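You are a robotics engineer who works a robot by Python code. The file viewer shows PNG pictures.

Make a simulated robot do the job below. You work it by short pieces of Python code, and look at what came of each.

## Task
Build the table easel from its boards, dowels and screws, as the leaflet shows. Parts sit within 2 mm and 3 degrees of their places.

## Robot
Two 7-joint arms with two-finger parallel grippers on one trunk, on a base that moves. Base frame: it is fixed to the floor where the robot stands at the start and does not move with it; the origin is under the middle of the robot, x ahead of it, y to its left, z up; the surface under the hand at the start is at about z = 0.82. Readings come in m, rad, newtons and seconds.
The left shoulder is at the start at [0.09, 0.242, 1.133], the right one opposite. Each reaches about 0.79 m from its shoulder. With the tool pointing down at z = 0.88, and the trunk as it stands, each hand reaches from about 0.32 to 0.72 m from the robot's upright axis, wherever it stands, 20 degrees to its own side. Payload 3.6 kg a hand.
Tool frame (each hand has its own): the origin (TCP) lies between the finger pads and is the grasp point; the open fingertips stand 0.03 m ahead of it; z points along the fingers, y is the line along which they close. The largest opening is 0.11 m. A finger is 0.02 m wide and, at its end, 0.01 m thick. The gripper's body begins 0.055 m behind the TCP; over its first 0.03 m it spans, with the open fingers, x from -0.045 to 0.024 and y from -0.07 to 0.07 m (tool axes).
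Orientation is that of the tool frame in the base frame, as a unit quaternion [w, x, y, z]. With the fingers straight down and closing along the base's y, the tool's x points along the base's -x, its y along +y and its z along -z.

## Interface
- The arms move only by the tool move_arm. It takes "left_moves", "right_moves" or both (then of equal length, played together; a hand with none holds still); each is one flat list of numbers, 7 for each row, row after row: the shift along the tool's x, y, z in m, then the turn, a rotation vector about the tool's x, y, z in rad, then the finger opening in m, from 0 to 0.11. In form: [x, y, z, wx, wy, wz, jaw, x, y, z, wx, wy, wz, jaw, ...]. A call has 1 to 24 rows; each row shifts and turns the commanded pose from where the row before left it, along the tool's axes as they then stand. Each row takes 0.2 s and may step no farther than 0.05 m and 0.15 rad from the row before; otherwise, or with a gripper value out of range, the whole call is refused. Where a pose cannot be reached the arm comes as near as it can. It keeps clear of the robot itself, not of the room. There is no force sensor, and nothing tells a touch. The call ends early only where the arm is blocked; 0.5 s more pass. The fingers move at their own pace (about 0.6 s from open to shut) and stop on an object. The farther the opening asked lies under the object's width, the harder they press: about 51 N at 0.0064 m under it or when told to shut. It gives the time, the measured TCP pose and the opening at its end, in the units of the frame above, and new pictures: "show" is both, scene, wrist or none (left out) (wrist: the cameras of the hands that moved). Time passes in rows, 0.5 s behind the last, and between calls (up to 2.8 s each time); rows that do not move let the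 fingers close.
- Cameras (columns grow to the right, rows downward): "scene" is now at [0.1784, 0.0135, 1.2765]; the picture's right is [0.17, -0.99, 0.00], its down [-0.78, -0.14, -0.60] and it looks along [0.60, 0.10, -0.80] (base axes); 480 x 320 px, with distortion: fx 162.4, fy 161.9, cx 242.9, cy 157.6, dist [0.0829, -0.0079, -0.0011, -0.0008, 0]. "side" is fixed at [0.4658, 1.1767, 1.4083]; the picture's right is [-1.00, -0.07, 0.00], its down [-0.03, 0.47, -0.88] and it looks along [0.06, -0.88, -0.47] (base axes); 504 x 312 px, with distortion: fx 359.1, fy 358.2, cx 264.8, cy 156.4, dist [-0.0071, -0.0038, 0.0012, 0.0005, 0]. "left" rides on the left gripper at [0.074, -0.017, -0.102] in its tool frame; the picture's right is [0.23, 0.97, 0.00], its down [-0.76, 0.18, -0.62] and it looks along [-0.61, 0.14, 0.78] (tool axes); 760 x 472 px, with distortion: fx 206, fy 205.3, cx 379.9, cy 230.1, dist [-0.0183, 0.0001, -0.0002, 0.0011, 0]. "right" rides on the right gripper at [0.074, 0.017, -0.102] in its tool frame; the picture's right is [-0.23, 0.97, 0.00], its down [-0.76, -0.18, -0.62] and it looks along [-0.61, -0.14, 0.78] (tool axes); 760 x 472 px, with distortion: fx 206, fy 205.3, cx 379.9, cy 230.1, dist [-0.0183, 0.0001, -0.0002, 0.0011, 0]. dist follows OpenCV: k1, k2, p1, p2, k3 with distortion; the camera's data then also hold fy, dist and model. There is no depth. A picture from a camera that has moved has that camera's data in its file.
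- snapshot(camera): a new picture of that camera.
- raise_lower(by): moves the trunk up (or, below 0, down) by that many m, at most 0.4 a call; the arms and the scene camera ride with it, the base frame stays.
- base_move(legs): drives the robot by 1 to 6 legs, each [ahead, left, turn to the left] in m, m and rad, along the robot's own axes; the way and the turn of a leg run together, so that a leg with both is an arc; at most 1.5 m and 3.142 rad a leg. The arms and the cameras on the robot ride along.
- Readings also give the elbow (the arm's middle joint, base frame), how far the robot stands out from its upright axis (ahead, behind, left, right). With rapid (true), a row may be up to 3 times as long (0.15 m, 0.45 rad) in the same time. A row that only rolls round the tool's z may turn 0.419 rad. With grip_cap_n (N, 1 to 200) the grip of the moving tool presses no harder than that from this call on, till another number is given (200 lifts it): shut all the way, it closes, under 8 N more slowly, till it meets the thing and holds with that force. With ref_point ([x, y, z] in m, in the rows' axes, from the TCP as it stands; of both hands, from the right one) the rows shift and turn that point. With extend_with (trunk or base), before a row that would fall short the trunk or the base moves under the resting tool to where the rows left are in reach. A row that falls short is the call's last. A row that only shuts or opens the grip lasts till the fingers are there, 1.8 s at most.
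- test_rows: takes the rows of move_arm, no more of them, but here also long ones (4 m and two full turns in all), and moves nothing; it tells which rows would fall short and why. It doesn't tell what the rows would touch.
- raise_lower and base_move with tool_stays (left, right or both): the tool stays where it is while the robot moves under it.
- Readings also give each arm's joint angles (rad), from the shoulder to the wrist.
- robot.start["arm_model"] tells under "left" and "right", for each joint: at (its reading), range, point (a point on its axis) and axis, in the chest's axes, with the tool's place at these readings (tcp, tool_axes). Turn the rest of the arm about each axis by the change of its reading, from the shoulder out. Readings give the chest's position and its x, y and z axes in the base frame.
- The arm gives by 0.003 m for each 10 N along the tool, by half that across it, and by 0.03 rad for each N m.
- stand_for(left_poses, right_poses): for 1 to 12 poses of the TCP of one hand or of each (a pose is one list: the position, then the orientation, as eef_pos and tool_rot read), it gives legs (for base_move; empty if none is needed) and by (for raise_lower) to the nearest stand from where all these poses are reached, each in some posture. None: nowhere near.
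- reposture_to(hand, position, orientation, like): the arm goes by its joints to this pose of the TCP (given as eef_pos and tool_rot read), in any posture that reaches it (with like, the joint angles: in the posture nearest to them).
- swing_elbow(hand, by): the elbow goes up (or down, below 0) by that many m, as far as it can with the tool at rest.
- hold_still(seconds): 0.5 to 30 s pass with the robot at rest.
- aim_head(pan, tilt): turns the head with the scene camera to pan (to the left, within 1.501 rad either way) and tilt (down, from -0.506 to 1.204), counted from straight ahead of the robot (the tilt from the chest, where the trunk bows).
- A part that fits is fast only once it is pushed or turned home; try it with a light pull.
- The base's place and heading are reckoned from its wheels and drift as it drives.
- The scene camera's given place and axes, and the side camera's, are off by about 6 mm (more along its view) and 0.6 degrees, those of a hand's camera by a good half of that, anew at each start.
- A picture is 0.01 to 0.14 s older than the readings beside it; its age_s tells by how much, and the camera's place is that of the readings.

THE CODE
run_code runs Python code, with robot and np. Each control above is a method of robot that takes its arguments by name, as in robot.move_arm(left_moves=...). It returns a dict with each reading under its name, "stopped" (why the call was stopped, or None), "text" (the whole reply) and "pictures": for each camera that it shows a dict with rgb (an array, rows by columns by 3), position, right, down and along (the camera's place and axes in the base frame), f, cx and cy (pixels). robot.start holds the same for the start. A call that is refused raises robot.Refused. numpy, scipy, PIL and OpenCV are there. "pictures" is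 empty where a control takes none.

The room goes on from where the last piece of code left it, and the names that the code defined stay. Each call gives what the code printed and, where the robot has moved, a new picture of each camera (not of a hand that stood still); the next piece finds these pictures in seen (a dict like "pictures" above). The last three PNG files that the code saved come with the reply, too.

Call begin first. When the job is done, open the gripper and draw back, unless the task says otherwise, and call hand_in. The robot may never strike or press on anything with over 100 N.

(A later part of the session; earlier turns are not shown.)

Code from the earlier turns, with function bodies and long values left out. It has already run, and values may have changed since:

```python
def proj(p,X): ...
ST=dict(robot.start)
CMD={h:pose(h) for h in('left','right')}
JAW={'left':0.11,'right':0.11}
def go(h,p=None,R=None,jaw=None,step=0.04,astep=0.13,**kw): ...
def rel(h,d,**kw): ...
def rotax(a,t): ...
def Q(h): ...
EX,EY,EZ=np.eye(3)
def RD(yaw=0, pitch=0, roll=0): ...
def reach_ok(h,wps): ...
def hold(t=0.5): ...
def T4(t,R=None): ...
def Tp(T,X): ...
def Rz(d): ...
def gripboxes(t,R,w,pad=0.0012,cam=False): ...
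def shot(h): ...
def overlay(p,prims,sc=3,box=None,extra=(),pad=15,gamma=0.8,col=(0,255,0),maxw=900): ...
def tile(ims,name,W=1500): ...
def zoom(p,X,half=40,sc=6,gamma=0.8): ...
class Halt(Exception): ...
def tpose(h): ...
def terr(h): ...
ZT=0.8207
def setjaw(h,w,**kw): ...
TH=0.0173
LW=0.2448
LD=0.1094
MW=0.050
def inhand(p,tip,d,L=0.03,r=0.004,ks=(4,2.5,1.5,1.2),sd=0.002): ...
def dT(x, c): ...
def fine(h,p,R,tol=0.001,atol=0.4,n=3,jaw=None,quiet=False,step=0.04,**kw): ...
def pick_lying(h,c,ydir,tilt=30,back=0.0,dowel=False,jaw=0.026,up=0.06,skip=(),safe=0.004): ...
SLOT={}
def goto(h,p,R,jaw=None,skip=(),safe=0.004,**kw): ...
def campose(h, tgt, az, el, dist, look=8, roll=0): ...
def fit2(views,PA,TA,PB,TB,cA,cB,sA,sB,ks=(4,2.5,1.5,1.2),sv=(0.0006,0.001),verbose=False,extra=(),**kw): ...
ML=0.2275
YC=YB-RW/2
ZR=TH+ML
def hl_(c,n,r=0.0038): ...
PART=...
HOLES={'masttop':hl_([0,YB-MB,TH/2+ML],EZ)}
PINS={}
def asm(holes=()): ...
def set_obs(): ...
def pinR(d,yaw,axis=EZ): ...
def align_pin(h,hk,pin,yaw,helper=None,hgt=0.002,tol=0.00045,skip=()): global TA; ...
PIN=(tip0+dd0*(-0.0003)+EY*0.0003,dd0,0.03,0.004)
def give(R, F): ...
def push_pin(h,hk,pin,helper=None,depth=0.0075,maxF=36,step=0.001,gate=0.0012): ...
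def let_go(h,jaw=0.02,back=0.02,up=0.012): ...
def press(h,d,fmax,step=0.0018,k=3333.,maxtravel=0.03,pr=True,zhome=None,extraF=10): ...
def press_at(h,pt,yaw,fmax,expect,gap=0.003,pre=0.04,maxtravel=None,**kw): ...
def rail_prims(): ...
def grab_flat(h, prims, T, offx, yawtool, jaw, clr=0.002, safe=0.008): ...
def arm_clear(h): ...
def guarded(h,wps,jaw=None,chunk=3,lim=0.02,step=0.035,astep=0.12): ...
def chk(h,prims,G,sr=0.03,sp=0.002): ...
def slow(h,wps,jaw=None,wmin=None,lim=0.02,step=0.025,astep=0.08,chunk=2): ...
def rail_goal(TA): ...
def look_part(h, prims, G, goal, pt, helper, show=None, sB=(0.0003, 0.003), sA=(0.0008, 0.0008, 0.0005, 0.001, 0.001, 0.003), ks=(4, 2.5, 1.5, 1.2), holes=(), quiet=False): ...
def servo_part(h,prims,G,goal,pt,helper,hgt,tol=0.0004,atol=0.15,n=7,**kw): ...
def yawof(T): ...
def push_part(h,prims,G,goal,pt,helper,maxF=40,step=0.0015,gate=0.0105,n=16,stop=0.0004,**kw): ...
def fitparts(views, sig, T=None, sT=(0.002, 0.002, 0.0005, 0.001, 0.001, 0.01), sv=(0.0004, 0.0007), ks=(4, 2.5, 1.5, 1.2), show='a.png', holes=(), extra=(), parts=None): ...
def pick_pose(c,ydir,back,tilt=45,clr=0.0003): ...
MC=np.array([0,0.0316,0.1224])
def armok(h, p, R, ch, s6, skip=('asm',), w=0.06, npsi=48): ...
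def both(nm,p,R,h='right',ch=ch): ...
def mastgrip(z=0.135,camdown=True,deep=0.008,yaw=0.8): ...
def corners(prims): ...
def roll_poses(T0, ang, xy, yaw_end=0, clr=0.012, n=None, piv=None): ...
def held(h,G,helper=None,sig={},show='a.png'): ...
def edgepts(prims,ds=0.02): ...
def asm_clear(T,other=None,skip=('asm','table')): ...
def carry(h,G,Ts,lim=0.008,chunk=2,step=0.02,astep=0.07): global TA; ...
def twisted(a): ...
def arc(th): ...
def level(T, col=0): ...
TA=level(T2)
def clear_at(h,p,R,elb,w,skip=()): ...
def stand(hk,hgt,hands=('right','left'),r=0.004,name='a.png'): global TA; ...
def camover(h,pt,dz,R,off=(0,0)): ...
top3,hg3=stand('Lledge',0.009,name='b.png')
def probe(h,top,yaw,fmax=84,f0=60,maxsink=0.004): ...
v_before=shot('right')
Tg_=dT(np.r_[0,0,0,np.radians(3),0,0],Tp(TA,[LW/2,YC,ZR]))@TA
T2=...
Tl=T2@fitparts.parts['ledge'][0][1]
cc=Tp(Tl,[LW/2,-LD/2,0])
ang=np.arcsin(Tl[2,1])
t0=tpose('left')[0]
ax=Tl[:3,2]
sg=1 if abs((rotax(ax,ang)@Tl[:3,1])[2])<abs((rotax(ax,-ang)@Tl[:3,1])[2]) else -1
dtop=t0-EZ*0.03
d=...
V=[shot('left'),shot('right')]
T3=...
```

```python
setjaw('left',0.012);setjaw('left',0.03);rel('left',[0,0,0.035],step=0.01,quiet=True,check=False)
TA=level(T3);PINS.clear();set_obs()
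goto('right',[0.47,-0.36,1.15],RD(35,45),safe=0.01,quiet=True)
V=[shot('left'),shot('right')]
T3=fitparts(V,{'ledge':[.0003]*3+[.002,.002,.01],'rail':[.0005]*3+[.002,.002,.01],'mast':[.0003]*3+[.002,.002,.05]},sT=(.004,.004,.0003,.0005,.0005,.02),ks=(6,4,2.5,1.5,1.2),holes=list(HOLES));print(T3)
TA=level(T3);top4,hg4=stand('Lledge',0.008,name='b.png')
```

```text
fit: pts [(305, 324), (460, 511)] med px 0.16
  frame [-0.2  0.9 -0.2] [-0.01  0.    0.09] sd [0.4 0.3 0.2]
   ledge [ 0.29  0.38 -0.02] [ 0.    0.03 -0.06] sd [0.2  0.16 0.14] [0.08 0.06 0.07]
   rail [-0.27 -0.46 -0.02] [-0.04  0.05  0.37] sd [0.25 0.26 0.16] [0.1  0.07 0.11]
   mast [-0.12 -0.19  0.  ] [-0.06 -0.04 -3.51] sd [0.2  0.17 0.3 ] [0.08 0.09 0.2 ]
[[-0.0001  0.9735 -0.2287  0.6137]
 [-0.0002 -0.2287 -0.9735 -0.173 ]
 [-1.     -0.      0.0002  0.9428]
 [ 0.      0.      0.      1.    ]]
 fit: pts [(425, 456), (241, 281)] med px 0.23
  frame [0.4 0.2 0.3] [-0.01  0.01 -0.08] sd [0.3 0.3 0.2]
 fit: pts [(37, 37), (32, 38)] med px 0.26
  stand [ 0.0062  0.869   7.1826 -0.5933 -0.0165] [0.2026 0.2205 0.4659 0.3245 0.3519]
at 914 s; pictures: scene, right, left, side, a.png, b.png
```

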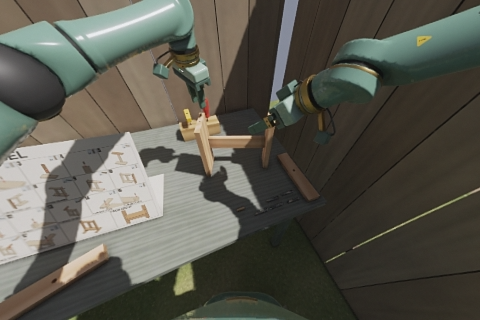

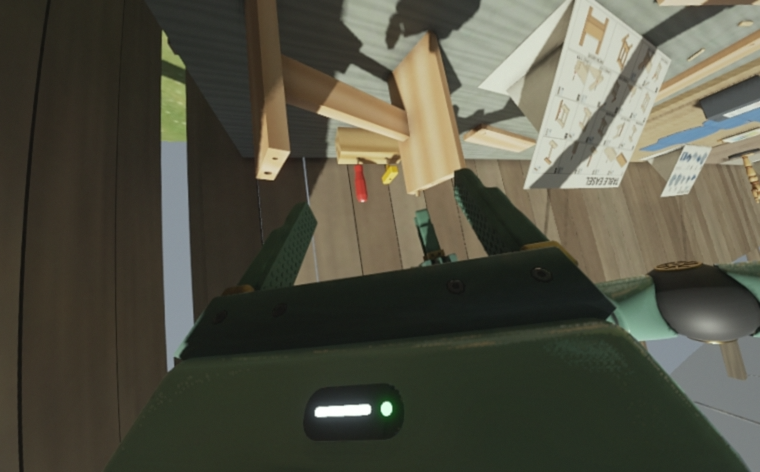

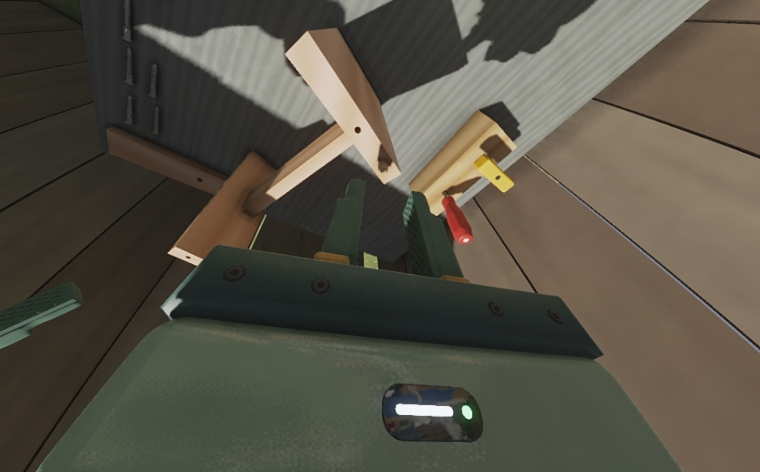

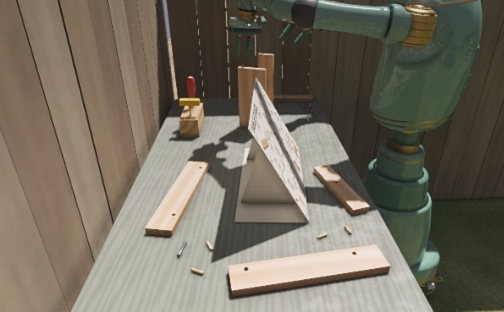

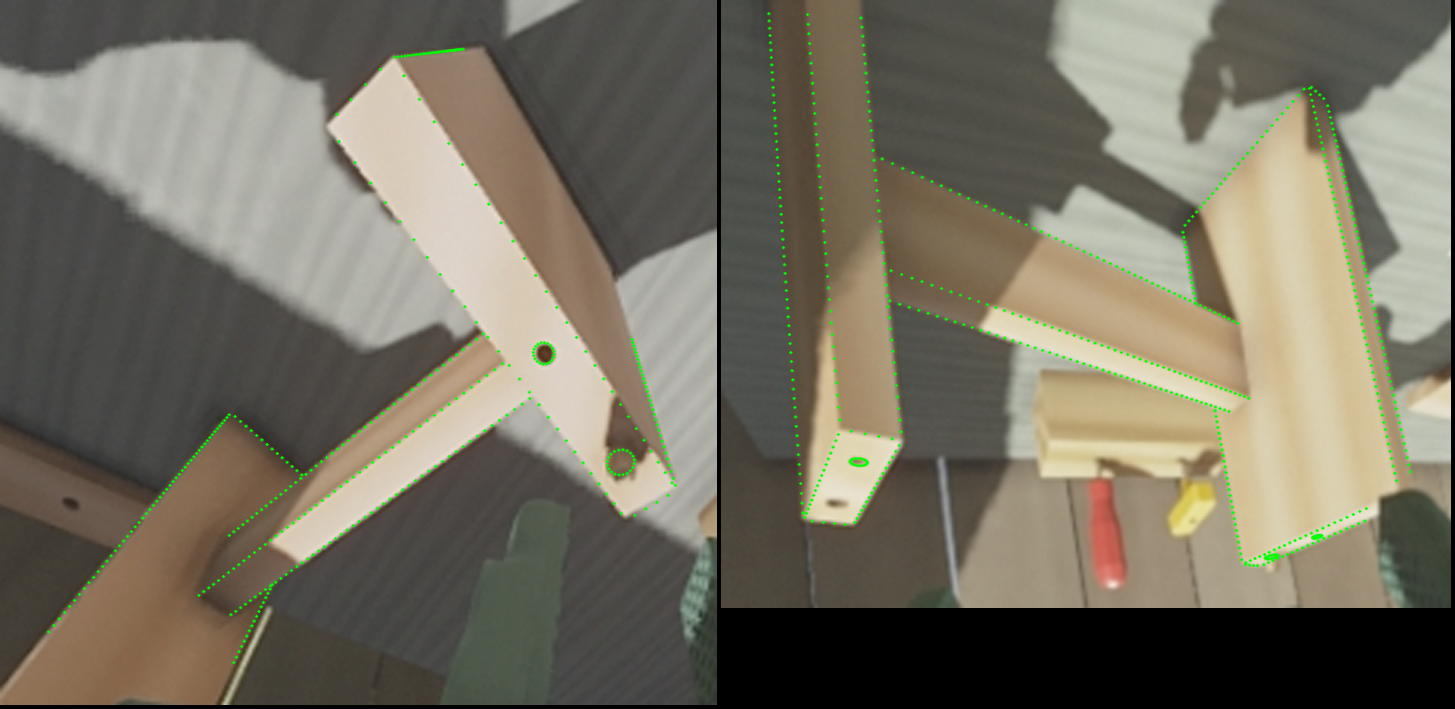

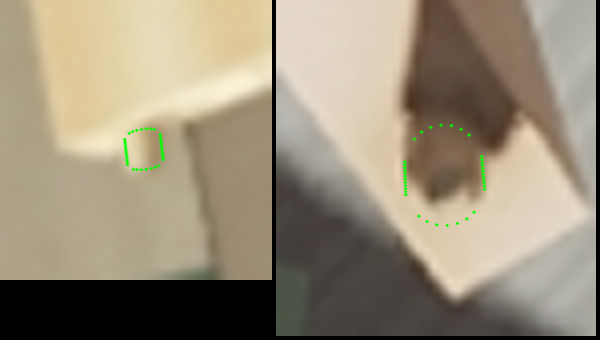

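```python
PART['mast']=[('box',T4(MC,Rz(-2.8)),(MW,TH,ML))];set_obs()
hw=Tp(TA,HOLES['Lledge'][1])
pc,Rc=campose('right',hw,46,14,0.27,look=6);goto('right',pc,Rc,safe=0.01,jaw=0.1)
top4,hg4=stand('Lledge',0.008,hands=('right',),name='b.png');tile([zoom(v_before,top3-EZ*0.0085,22,14,0.7),zoom(shot('right'),hw,22,14,0.7)],'a.png')
```

```text
right at [ 0.5609 -0.3019  1.1661] w 0.1001 err mm [-0.9 -4.2  1.9] deg [-0.58 -0.18 -0.18]
 fit: pts [(79, 81)] med px 0.17
  frame [-0.  -1.4 -0.7] [-0.01 -0.    0.03] sd [0.3 0.4 0.1]
 fit: pts [(38, 38)] med px 0.41
  stand [ 0.2506  0.5425  8.7722 -0.2125  0.6268] [0.3858 0.3747 0.298  0.5292 0.5064]
at 915 s; pictures: scene, right, side, b.png, a.png
```

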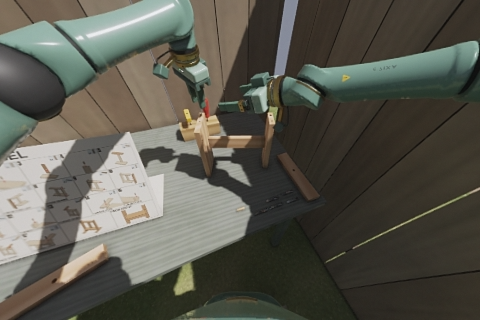

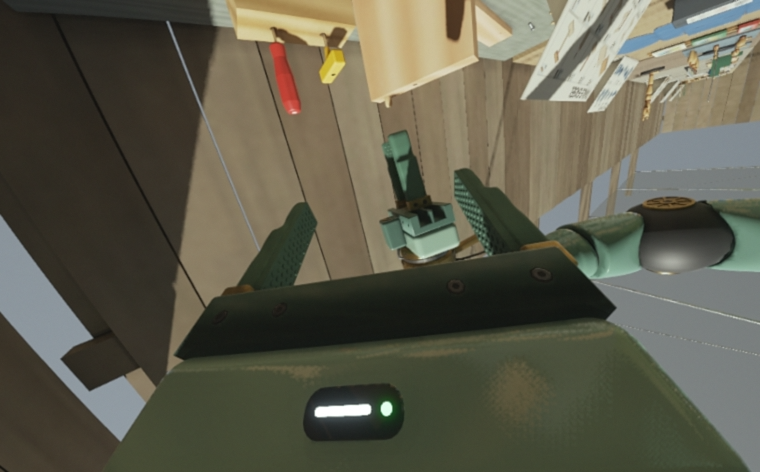

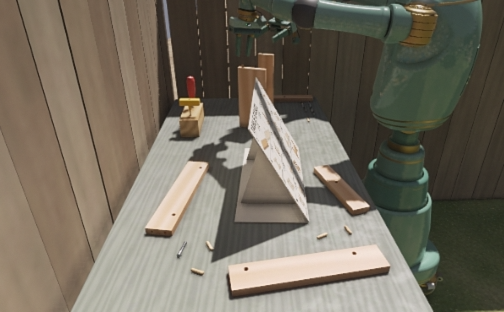

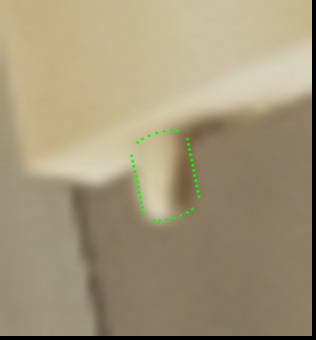

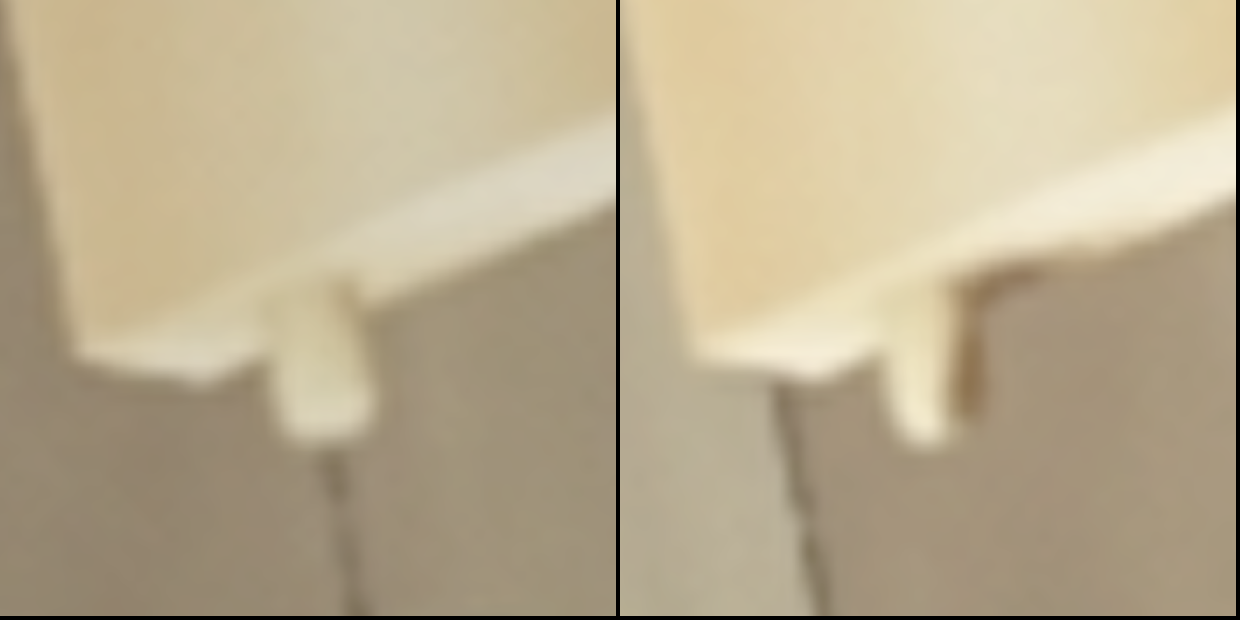

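```python
def press2(h,pt,yaw,fmax=77,expect=0.012,offy=0.003,gap=0.003,pre=0.035,approach=True,plateau=9,R=None):
    # press down on pt with closed fingertips; ends at fmax, on a plateau near the expected depth, or on any trouble
    R=RD(yaw,0) if R is None else R;pt=np.array(pt,float);P=pt-R[:,1]*offy+[0,0,0.03]
    if approach: goto(h,P+[0,0,pre],R,jaw=0.0,quiet=True)
    fine(h,P+[0,0,gap],R,skip=('asm',),quiet=True,step=0.012,jaw=0.0)
    t0=tpose(h)[0];c0=CMD[h][0].copy();off=c0[2]-t0[2];lat=np.zeros(3);s_=0;F=0;log=[];why='steps'
    for i in range(45):
        s_+=0.003 if (F<fmax-25 and i>1) else 0.0013
        r=go(h,c0-EZ*s_+lat,quiet=True,check=False)
        if r['bad']: why='blocked';break
        t=tpose(h)[0];F=(t[2]-CMD[h][0][2]+off)*3333;sk=P[2]-t[2];log.append((round(float(sk)*1000,1),round(F)))
        e=(t0-t)*[1,1,0]
        if np.linalg.norm(e)>0.001 and np.linalg.norm(lat+0.4*e)<0.004: lat=lat+0.4*e
        if ST[h+'_width']>0.002: why='fingers pried';break
        if F>fmax: why='fmax';break
        near=[f for s,f in log if s>expect*1000-0.8]
        if len(near)>2 and F>near[0]+plateau and np.mean([s for s,f in log[-2:]])<np.mean([s for s,f in log if s>expect*1000-0.8][:2])+0.9: why='plateau';break
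        if sk>expect+0.004: why='too deep';break
    t=tpose(h)[0];print('  press',why,log)
    go(h,np.r_[c0[:2],t[2]+off],quiet=True,check=False,step=0.008)
    if ST[h+'_width']>0.001: setjaw(h,0.02)
    rel(h,[0,0,0.015],quiet=True,check=False,step=0.008);return P[2]-t[2],F
PROUD=0.0087
PINS['Lledge']=('cyl',HOLES['Lledge'][1],HOLES['Lledge'][1]+HOLES['Lledge'][2]*PROUD,0.004)
hr=Tp(TA,HOLES['Lrail'][1])
goto('right',[0.40,-0.42,1.13],RD(10,10),safe=0.01,quiet=True)
pc,Rc=campose('left',hr,-85,24,0.30,look=6);print(pc);goto('left',pc,Rc,safe=0.015,jaw=0.1)
goto('right',[0.36,-0.40,1.05],RD(-83,-20),safe=0.02)
ims=pick_lying('right',SLOT['d1'],96.7,tilt=45,back=0.0085,dowel=True)
(tip,d),im=inhand(shot('right'),PIN[0],PIN[1]);pin=(tip,d,0.03,0.004);print(pin);tile(ims+[im],'a.png')
```

```text
[ 0.6016 -0.2648  1.1991]
left at [ 0.6033 -0.2655  1.1946] w 0.0997 err mm [ 1.7 -0.7 -4.5] deg [ 0.33  0.23 -0.26]
right at [ 0.3575 -0.4018  1.0517] w 0.1001 err mm [-2.5 -1.8  1.7] deg [-0.16 -0.1  -0.43]
  dowel (array([ 0.3866, -0.2584]), np.float64(99.93335004960561), 30.2, 174)
  picked, width 0.0063 0.0063
 fit: pts [(14, 16)] med px 0.37
  inhand [-0.469  -0.5453 -0.9365] [0.1776 0.1552 9.8271]
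(array([ 0.0094, -0.0002,  0.0432]), array([ 0.7071, -0.0009,  0.7071]), 0.03, 0.004)
at 930 s; pictures: scene, right, left, side, a.png
```

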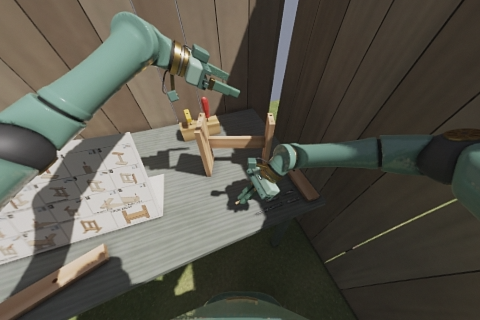

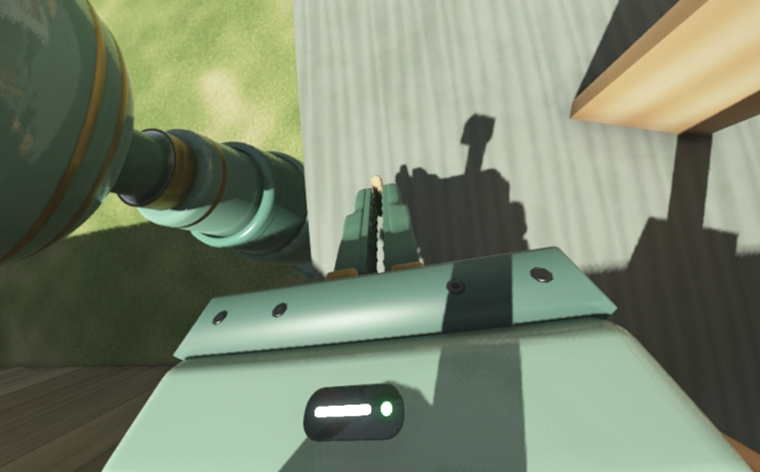

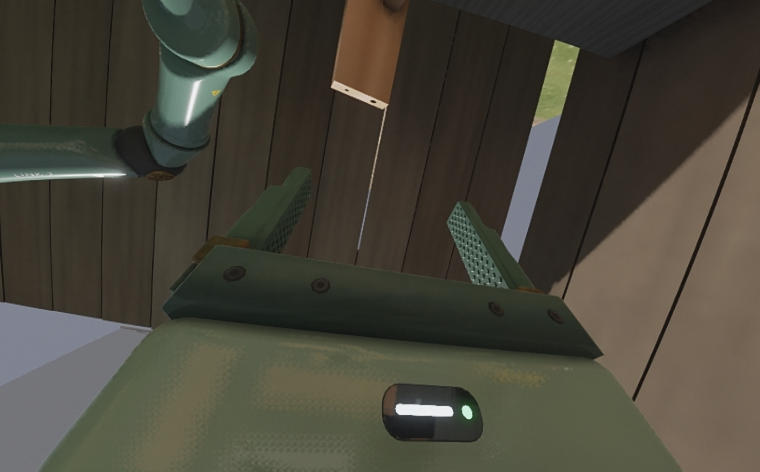

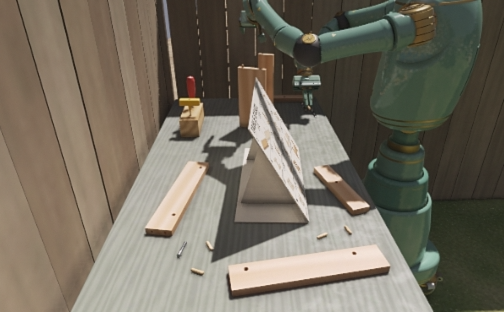

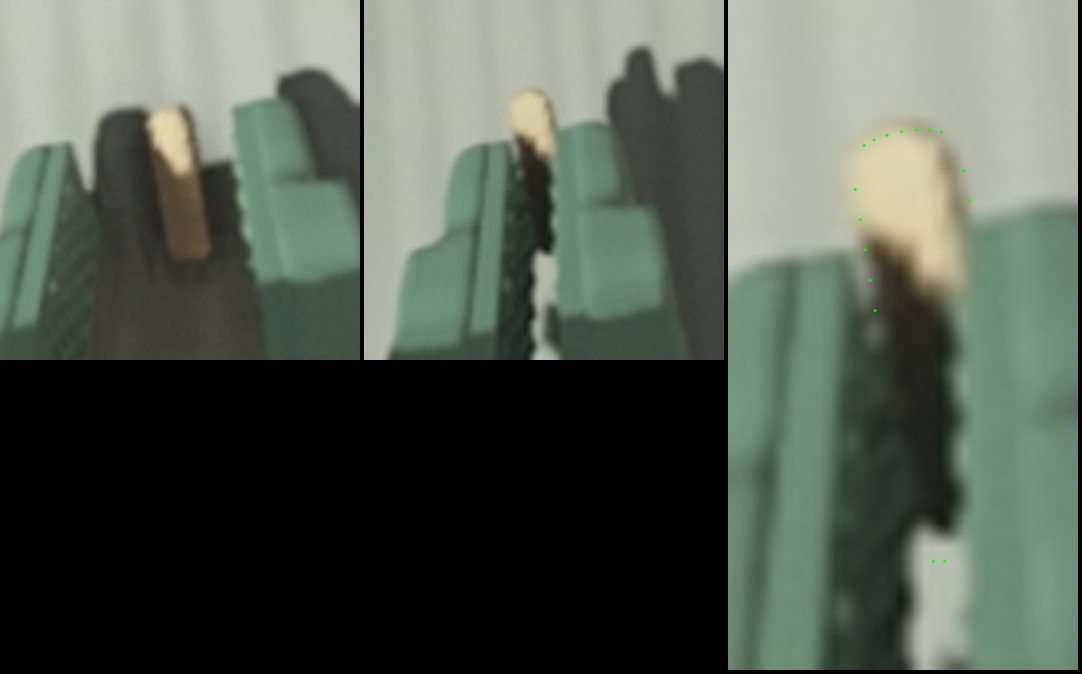

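```python
goto('right',[0.38,-0.40,1.10],RD(-45,0),safe=0.015,quiet=True)
goto('right',[0.50,-0.42,1.15],RD(0,45),safe=0.015,quiet=True)
e=align_pin('right','Lrail',pin,0,'left');print(Q('right'),ST['right_width'])
dep,F=push_pin('right','Lrail',pin,'left');print(ST['right_width'],fit2.x[:6]*1000)
```

```text
need [ 0.4   0.82 -8.73] asm [-0.6  0.9 -0.5] pin [-0.   0.1 -0.4]
  need [-0.12 -0.92 -3.5 ] asm [0.1 0.4 0. ] pin [ 0.1  0.1 -0.2]
  need [-0.33 -1.39 -2.29] asm [ 0.1 -0.  -0.4] pin [-0.1 -0.   0. ]
  need [-0.52 -1.61 -2.27] asm [ 0.2 -0.1 -0.3] pin [-0.1 -0.   0. ]
  need [ 0.14  1.65 -1.67] asm [ 0.7  0.9 -0.1] pin [-0.1  0.1 -0.1]
  need [ 0.32  0.9  -1.84] asm [ 0.3  0.6 -0.6] pin [-0.1  0.  -0. ]
  need [-0.19 -1.83 -1.48] asm [ 0.2  0.  -0.1] pin [-0.1  0.   0. ]
[ 2.107  0.412 -2.253  1.693 -2.299  0.789 -1.93 ] 0.0063
  push (depth,N) [(-0.9, 1), (-0.9, 6), (-0.9, 10), (-1.0, 15)] lat [-0.1  2.1 -0. ]
0.0063 [ 0.4756  0.7458 -0.1382 -0.7865 -1.2172  2.3984]
at 943 s; pictures: scene, right, side, a.png, b.png
```

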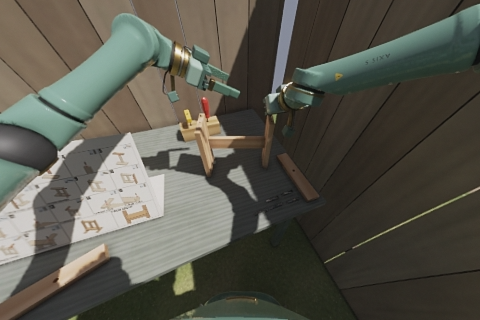

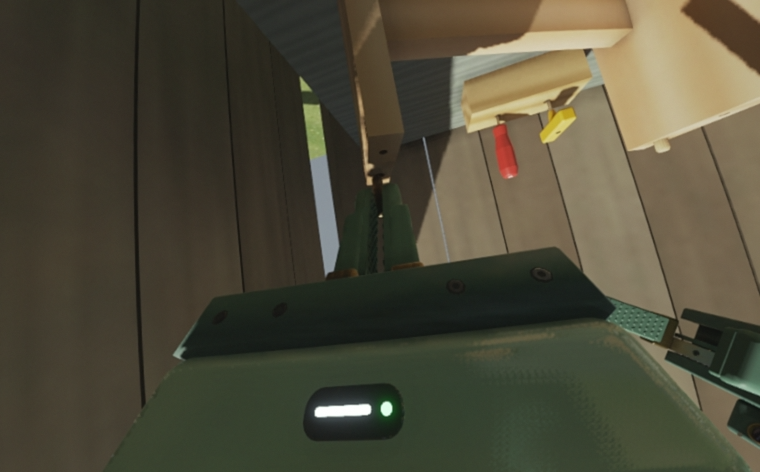

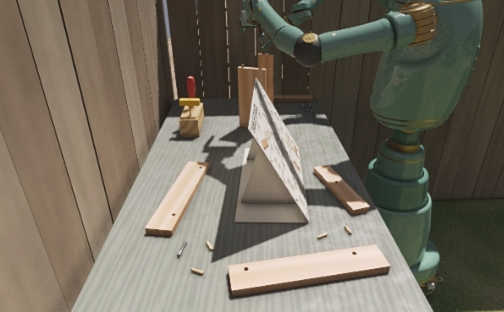

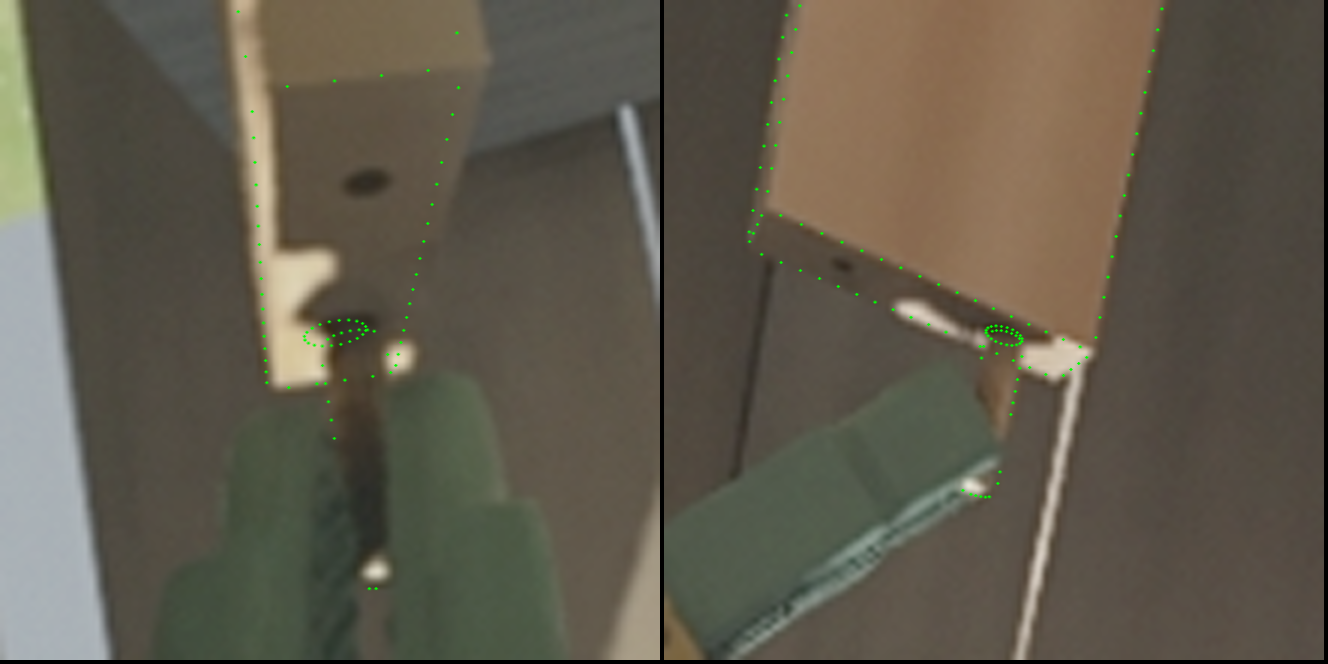

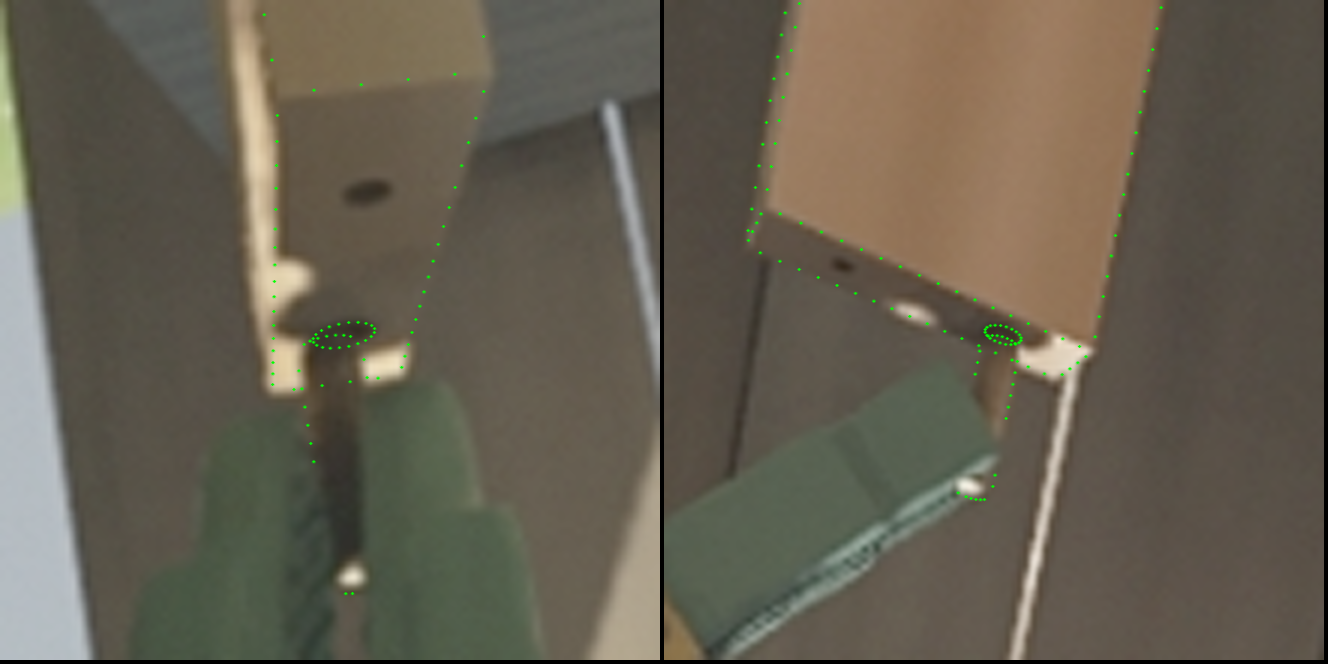

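```python
go('right',push_pin.rest+[0,0,0.003],quiet=True,check=False,step=0.004)
def look_pin(h,hk,pin,helper,show=None,sA=(.0012,.0012,.0005,.001,.001,.004),holes=None,ks=(5,3,2,1.3)):
    tip,d,L,r=pin[:4];views=[shot(h)]+([shot(helper)] if helper else []);t,R=views[0]['T'];Tt=T4(t,R)
    views[0]['occ']=gripboxes(t,R,max(views[0]['w'],2*r),0.0003)+views[0]['occ'][5:]
    if helper: views[1]['occ']=views[1]['occ'][:5]+gripboxes(t,R,max(views[0]['w'],2*r),0.0006,True)
    hw=Tp(TA,HOLES[hk][1]);hs=holes or [k for k in (hk,'p'+hk) if k in HOLES]
    TA2,Tt2=fit2(views,asm(hs),TA,[('cyl',tip-d*L,tip,r)],Tt,hw,Tp(Tt,tip),sA,[.0003]*3+[.002]*3,ks=ks,wt=(1,2.5,1,0.5),sv=(0.001,0.001))
    e=Tp(TA2,HOLES[hk][1])-Tp(Tt2,tip);lag=t-CMD[h][0]
    if show: tile([overlay(p,pr,sc=6,box=tuple(int(v) for v in np.r_[np.clip(proj(p,hw)-55,0,None),proj(p,hw)+55]),gamma=0.65) for p,pr in zip(views,fit2.pr)],show)
    return e,lag,TA2,views
for i in range(2):
    e,lag,TA2,v=look_pin('right','Lrail',pin,'left',show='a.png');print(e*1000,lag*1000,fit2.x*1000);TA=dT(fit2.x[:6]*0.6,hr)@TA;hold(0.5)
```

```text
[ 0.1315  0.7187 -2.7672] [ 0.0741  1.9114 -1.1176] [ 0.3948  0.6631 -0.1658 -0.9682 -0.6333  0.8864  0.0257  0.0815 -0.2123 -0.0471 -0.028  -0.0001  0.5887 -0.6142 -0.4305  0.0894  0.2096  0.3159]
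[ 0.1573  0.7843 -3.0161] [ 0.1776  1.814  -1.0981] [ 0.2683  0.2085 -0.2461 -0.8018 -0.0849  1.057  -0.0014  0.0475 -0.1684 -0.0493 -0.0387 -0.0001  0.5858 -0.6553 -0.3274  0.055   0.3618  0.2836]
at 944 s; pictures: scene, side, a.png
```

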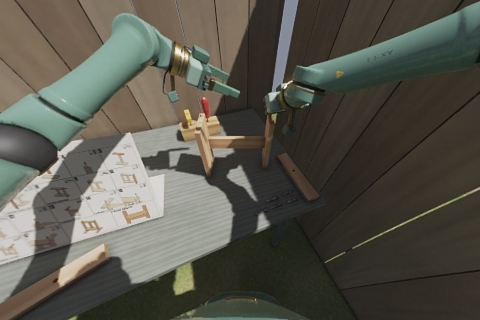

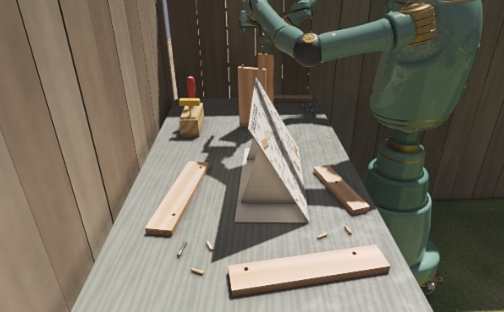

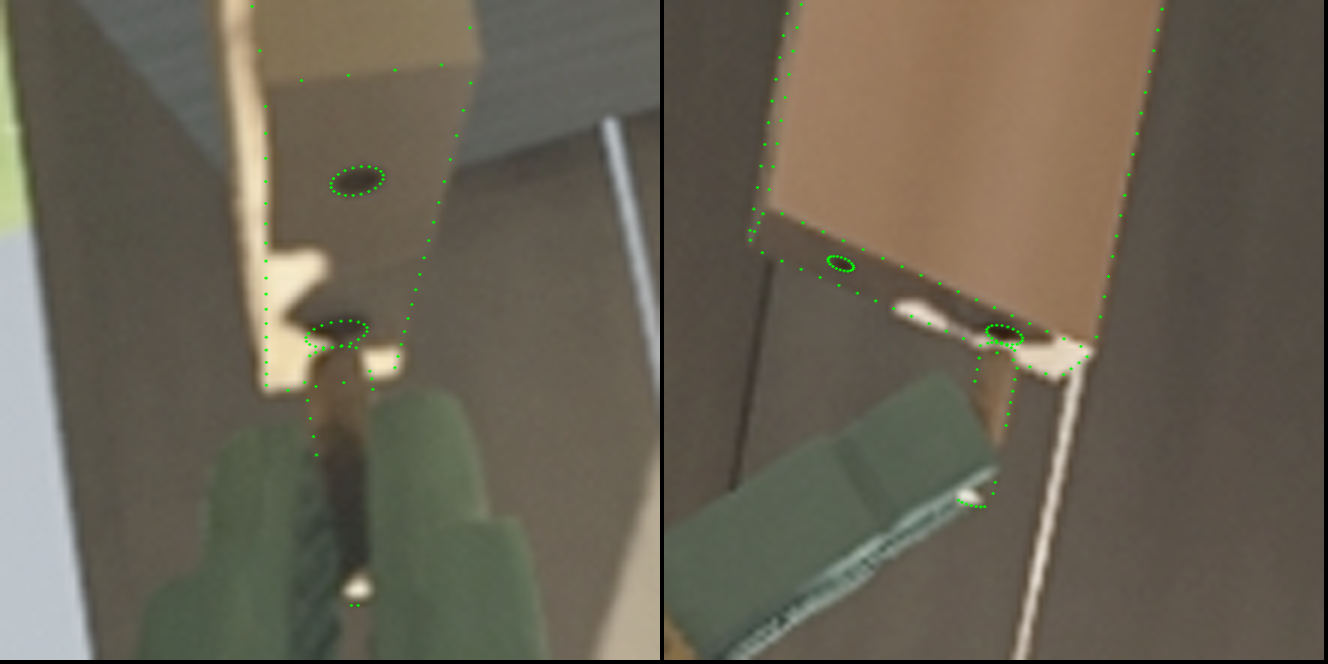

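```python
def enter_pin(h,hk,pin,helper,tol=0.0006,n=22,**kw):
    global TA
    n_=TA[:3,:3]@HOLES[hk][2];log=[];push=0;hw=Tp(TA,HOLES[hk][1]);prev=None
    for i in range(n):
        e,lag,TA2,v=look_pin(h,hk,pin,helper,show='a.png',**kw);dep=e@n_;lat=e-n_*dep;L=np.linalg.norm(lat);log.append((lat[:2]*1000).round(1).tolist()+[round(float(dep)*1000,1)])
        if dep<-0.001: TA=dT(fit2.x[:6]*0.25,hw)@TA
        if dep>0.0008 and L<0.0013: print('  entered',log);return True
        if dep>-0.0011:
            if (L<tol*1.6 and push<0.004): push+=0.001;d=lat*0.5-n_*0.001
            else: d=lat*0.5+n_*(push+0.0015);push=0
        elif L<tol: d=lat*0.5-n_*min(-dep-0.0003,max(0.0013,-dep-0.002))
        else: d=lat*0.55-n_*max(0,-dep-0.002)*0.8
        r=rel(h,d,quiet=True,check=False)
        if r['bad']: raise Halt('blocked')
    print('  NOT entered',log);return False
if enter_pin('right','Lrail',pin,'left'):
    dep,F=push_pin('right','Lrail',pin,'left',maxF=30,depth=0.007);print(ST['right_width'],fit2.x[:6]*1000)
```

```text
entered [[0.1, 0.8, -2.9], [0.1, 0.8, -2.8], [0.1, 0.0, -2.4], [0.1, 0.6, -1.1], [0.5, -0.2, -0.3], [-0.3, -0.3, 0.6], [-0.1, -0.3, 1.7]]
  push (depth,N) [(2.2, 2), (2.6, 5), (3.2, 6), (3.6, 9), (3.8, 13), (3.9, 17), (4.9, 17), (5.3, 20), (6.9, 17), (7.7, 18)] lat [-1.4  0.  -0. ]
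0.0063 [ 0.2098  0.005   0.9991 -1.4534  1.2844  4.8737]
at 951 s; pictures: scene, right, side, a.png, b.png
```

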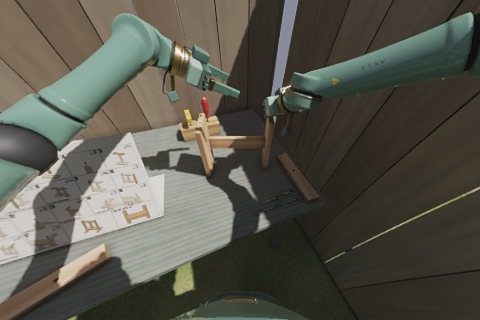

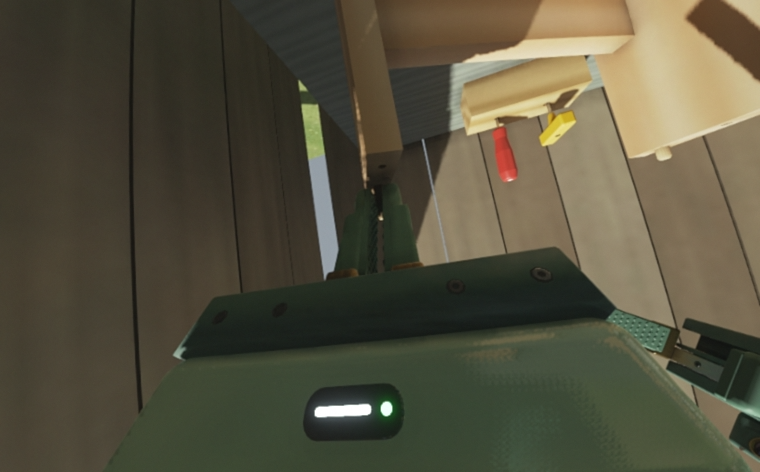

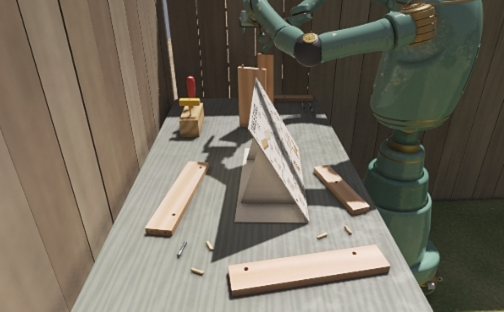

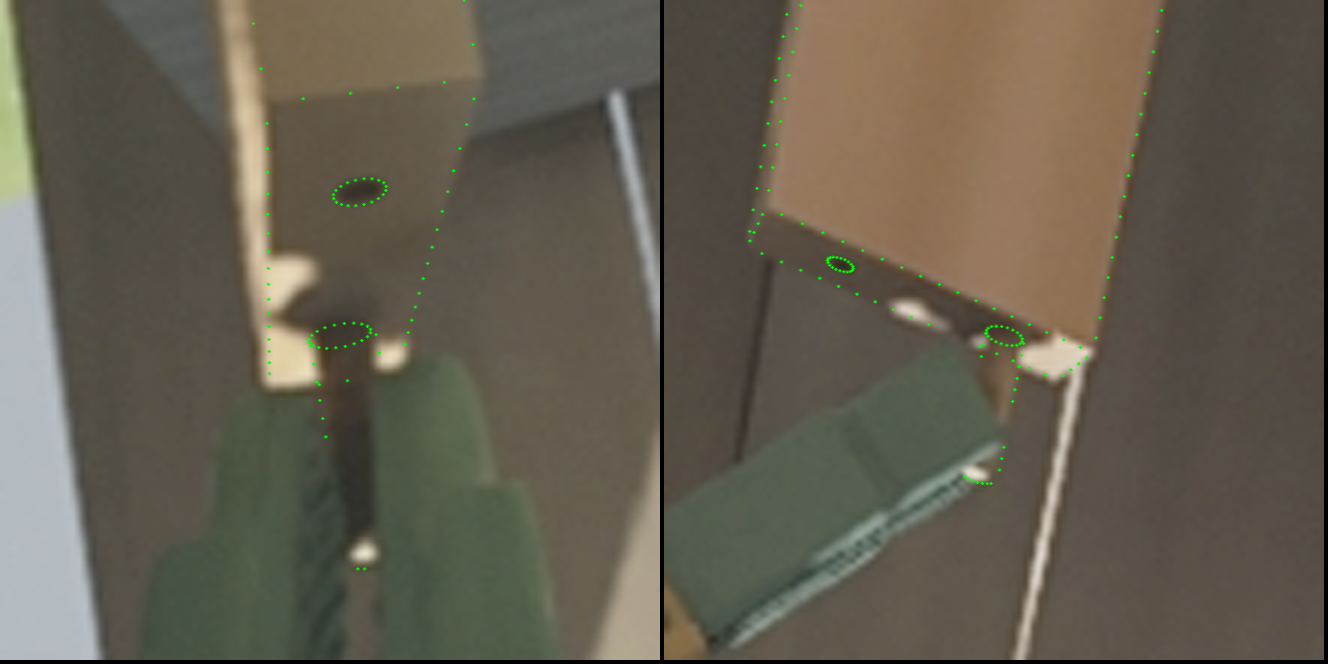

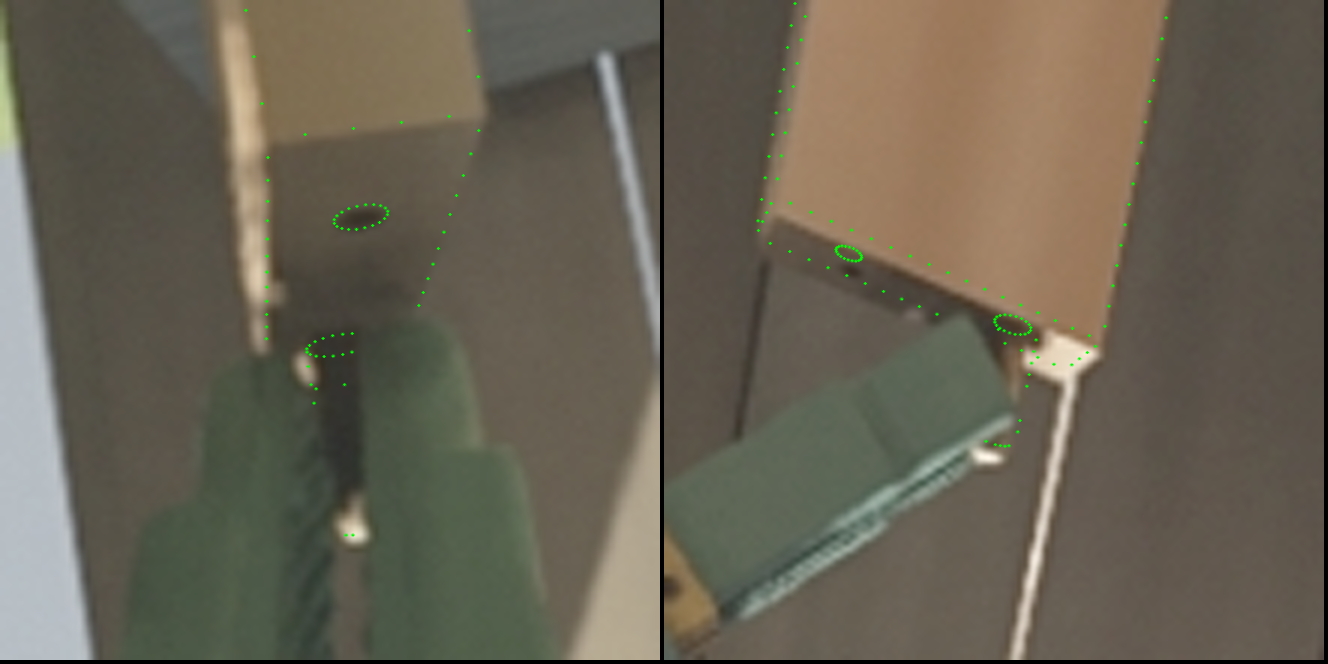

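```python
let_go('right')
top,hg=stand('Lrail',0.024,name='a.png');print(top,hg,hr)
tile([zoom(shot(h),hr+[0,0,0.01],30,10,0.7) for h in('right','left')],'b.png')
```

```text
fit: pts [(211, 243), (87, 92)] med px 0.21
  frame [ 0.8 -0.1  0.1] [0.   0.   0.18] sd [0.3 0.4 0.2]
 fit: pts [(37, 38), (38, 38)] med px 0.36
  stand [-0.1782 -0.0589 23.0069 -0.2093 -0.0272] [0.1466 0.1889 0.1797 0.2597 0.3339]
[ 0.5965 -0.4208  1.0885] 0.023006850665930972 [ 0.5952 -0.4212  1.0655]
at 954 s; pictures: scene, right, side, a.png, b.png
```

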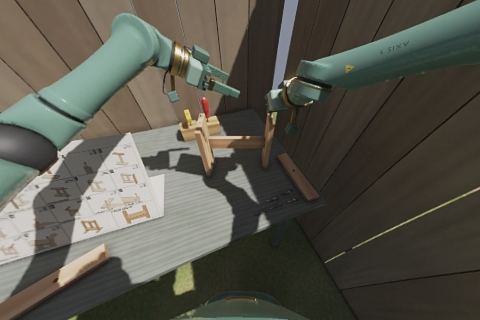

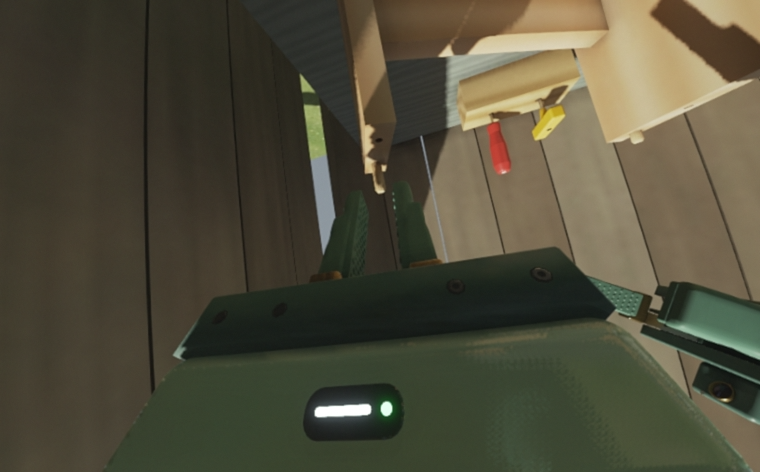

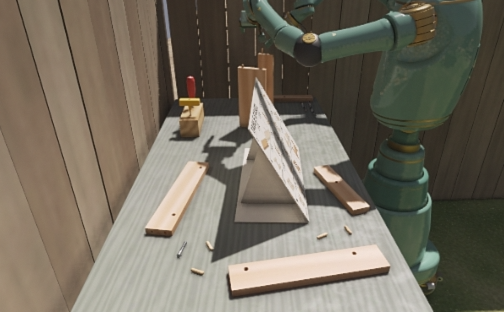

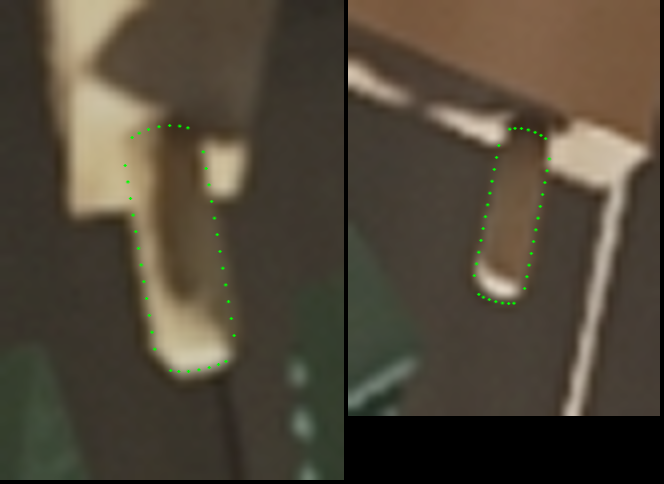

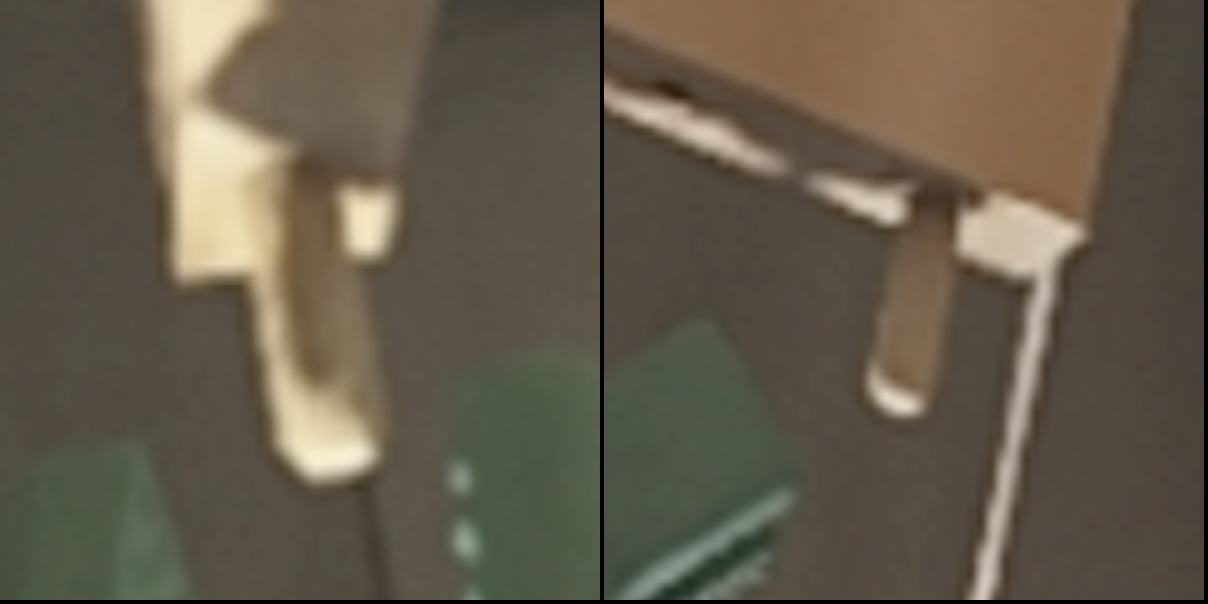

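```python
rel('right',[0,0,0.03],quiet=True)
print(reach_ok('right',[(top+[0,0,0.065],RD(-10,0)),(top+[0,0,-0.012],RD(-10,0))])[1][:200])
sk,F=press2('right',top,-10,fmax=76,expect=hg-PROUD,plateau=8)
print(Q('right'));top2,hg2=stand('Lrail',PROUD+0.001,hands=('left',),name='a.png')
```

```text
right hand would fall short: row 3, 4 (row 3: joint 7 at its end (1 is at the shoulder); short by 0.01 m and 0.209 rad; another posture of the arm reaches the last pose; with extend_with the robot loo
Traceback (most recent call last):
  File "code154", line 3, in <module>
    sk,F=press2('right',top,-10,fmax=76,expect=hg-PROUD,plateau=8)
         ~~~~~~^^^^^^^^^^^^^^^^^^^^^^^^^^^^^^^^^^^^^^^^^^^^^^^^^^^
  File "code149", line 4, in press2
    if approach: goto(h,P+[0,0,pre],R,jaw=0.0,quiet=True)
                 ~~~~^^^^^^^^^^^^^^^^^^^^^^^^^^^^^^^^^^^^
  File "code60", line 15, in goto
    raise Halt(msgs)
Halt: ['right hand would fall short: row 3 (row 3: joint 7 at its end (1 is at the shoulder); short by 0.01 m and 0.209 rad; the last pose is in reach with the trunk mo', 'right hand would fall short: row 4, 5, 6, 7, 8, 9, 10, 11, 12, 13, 14, 15, 16, 17, 23, 24 (row 4: joint 3, 7 at its end (1 is at the shoulder); short by 0.003 m']
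at 955 s; pictures: scene, right, side
```

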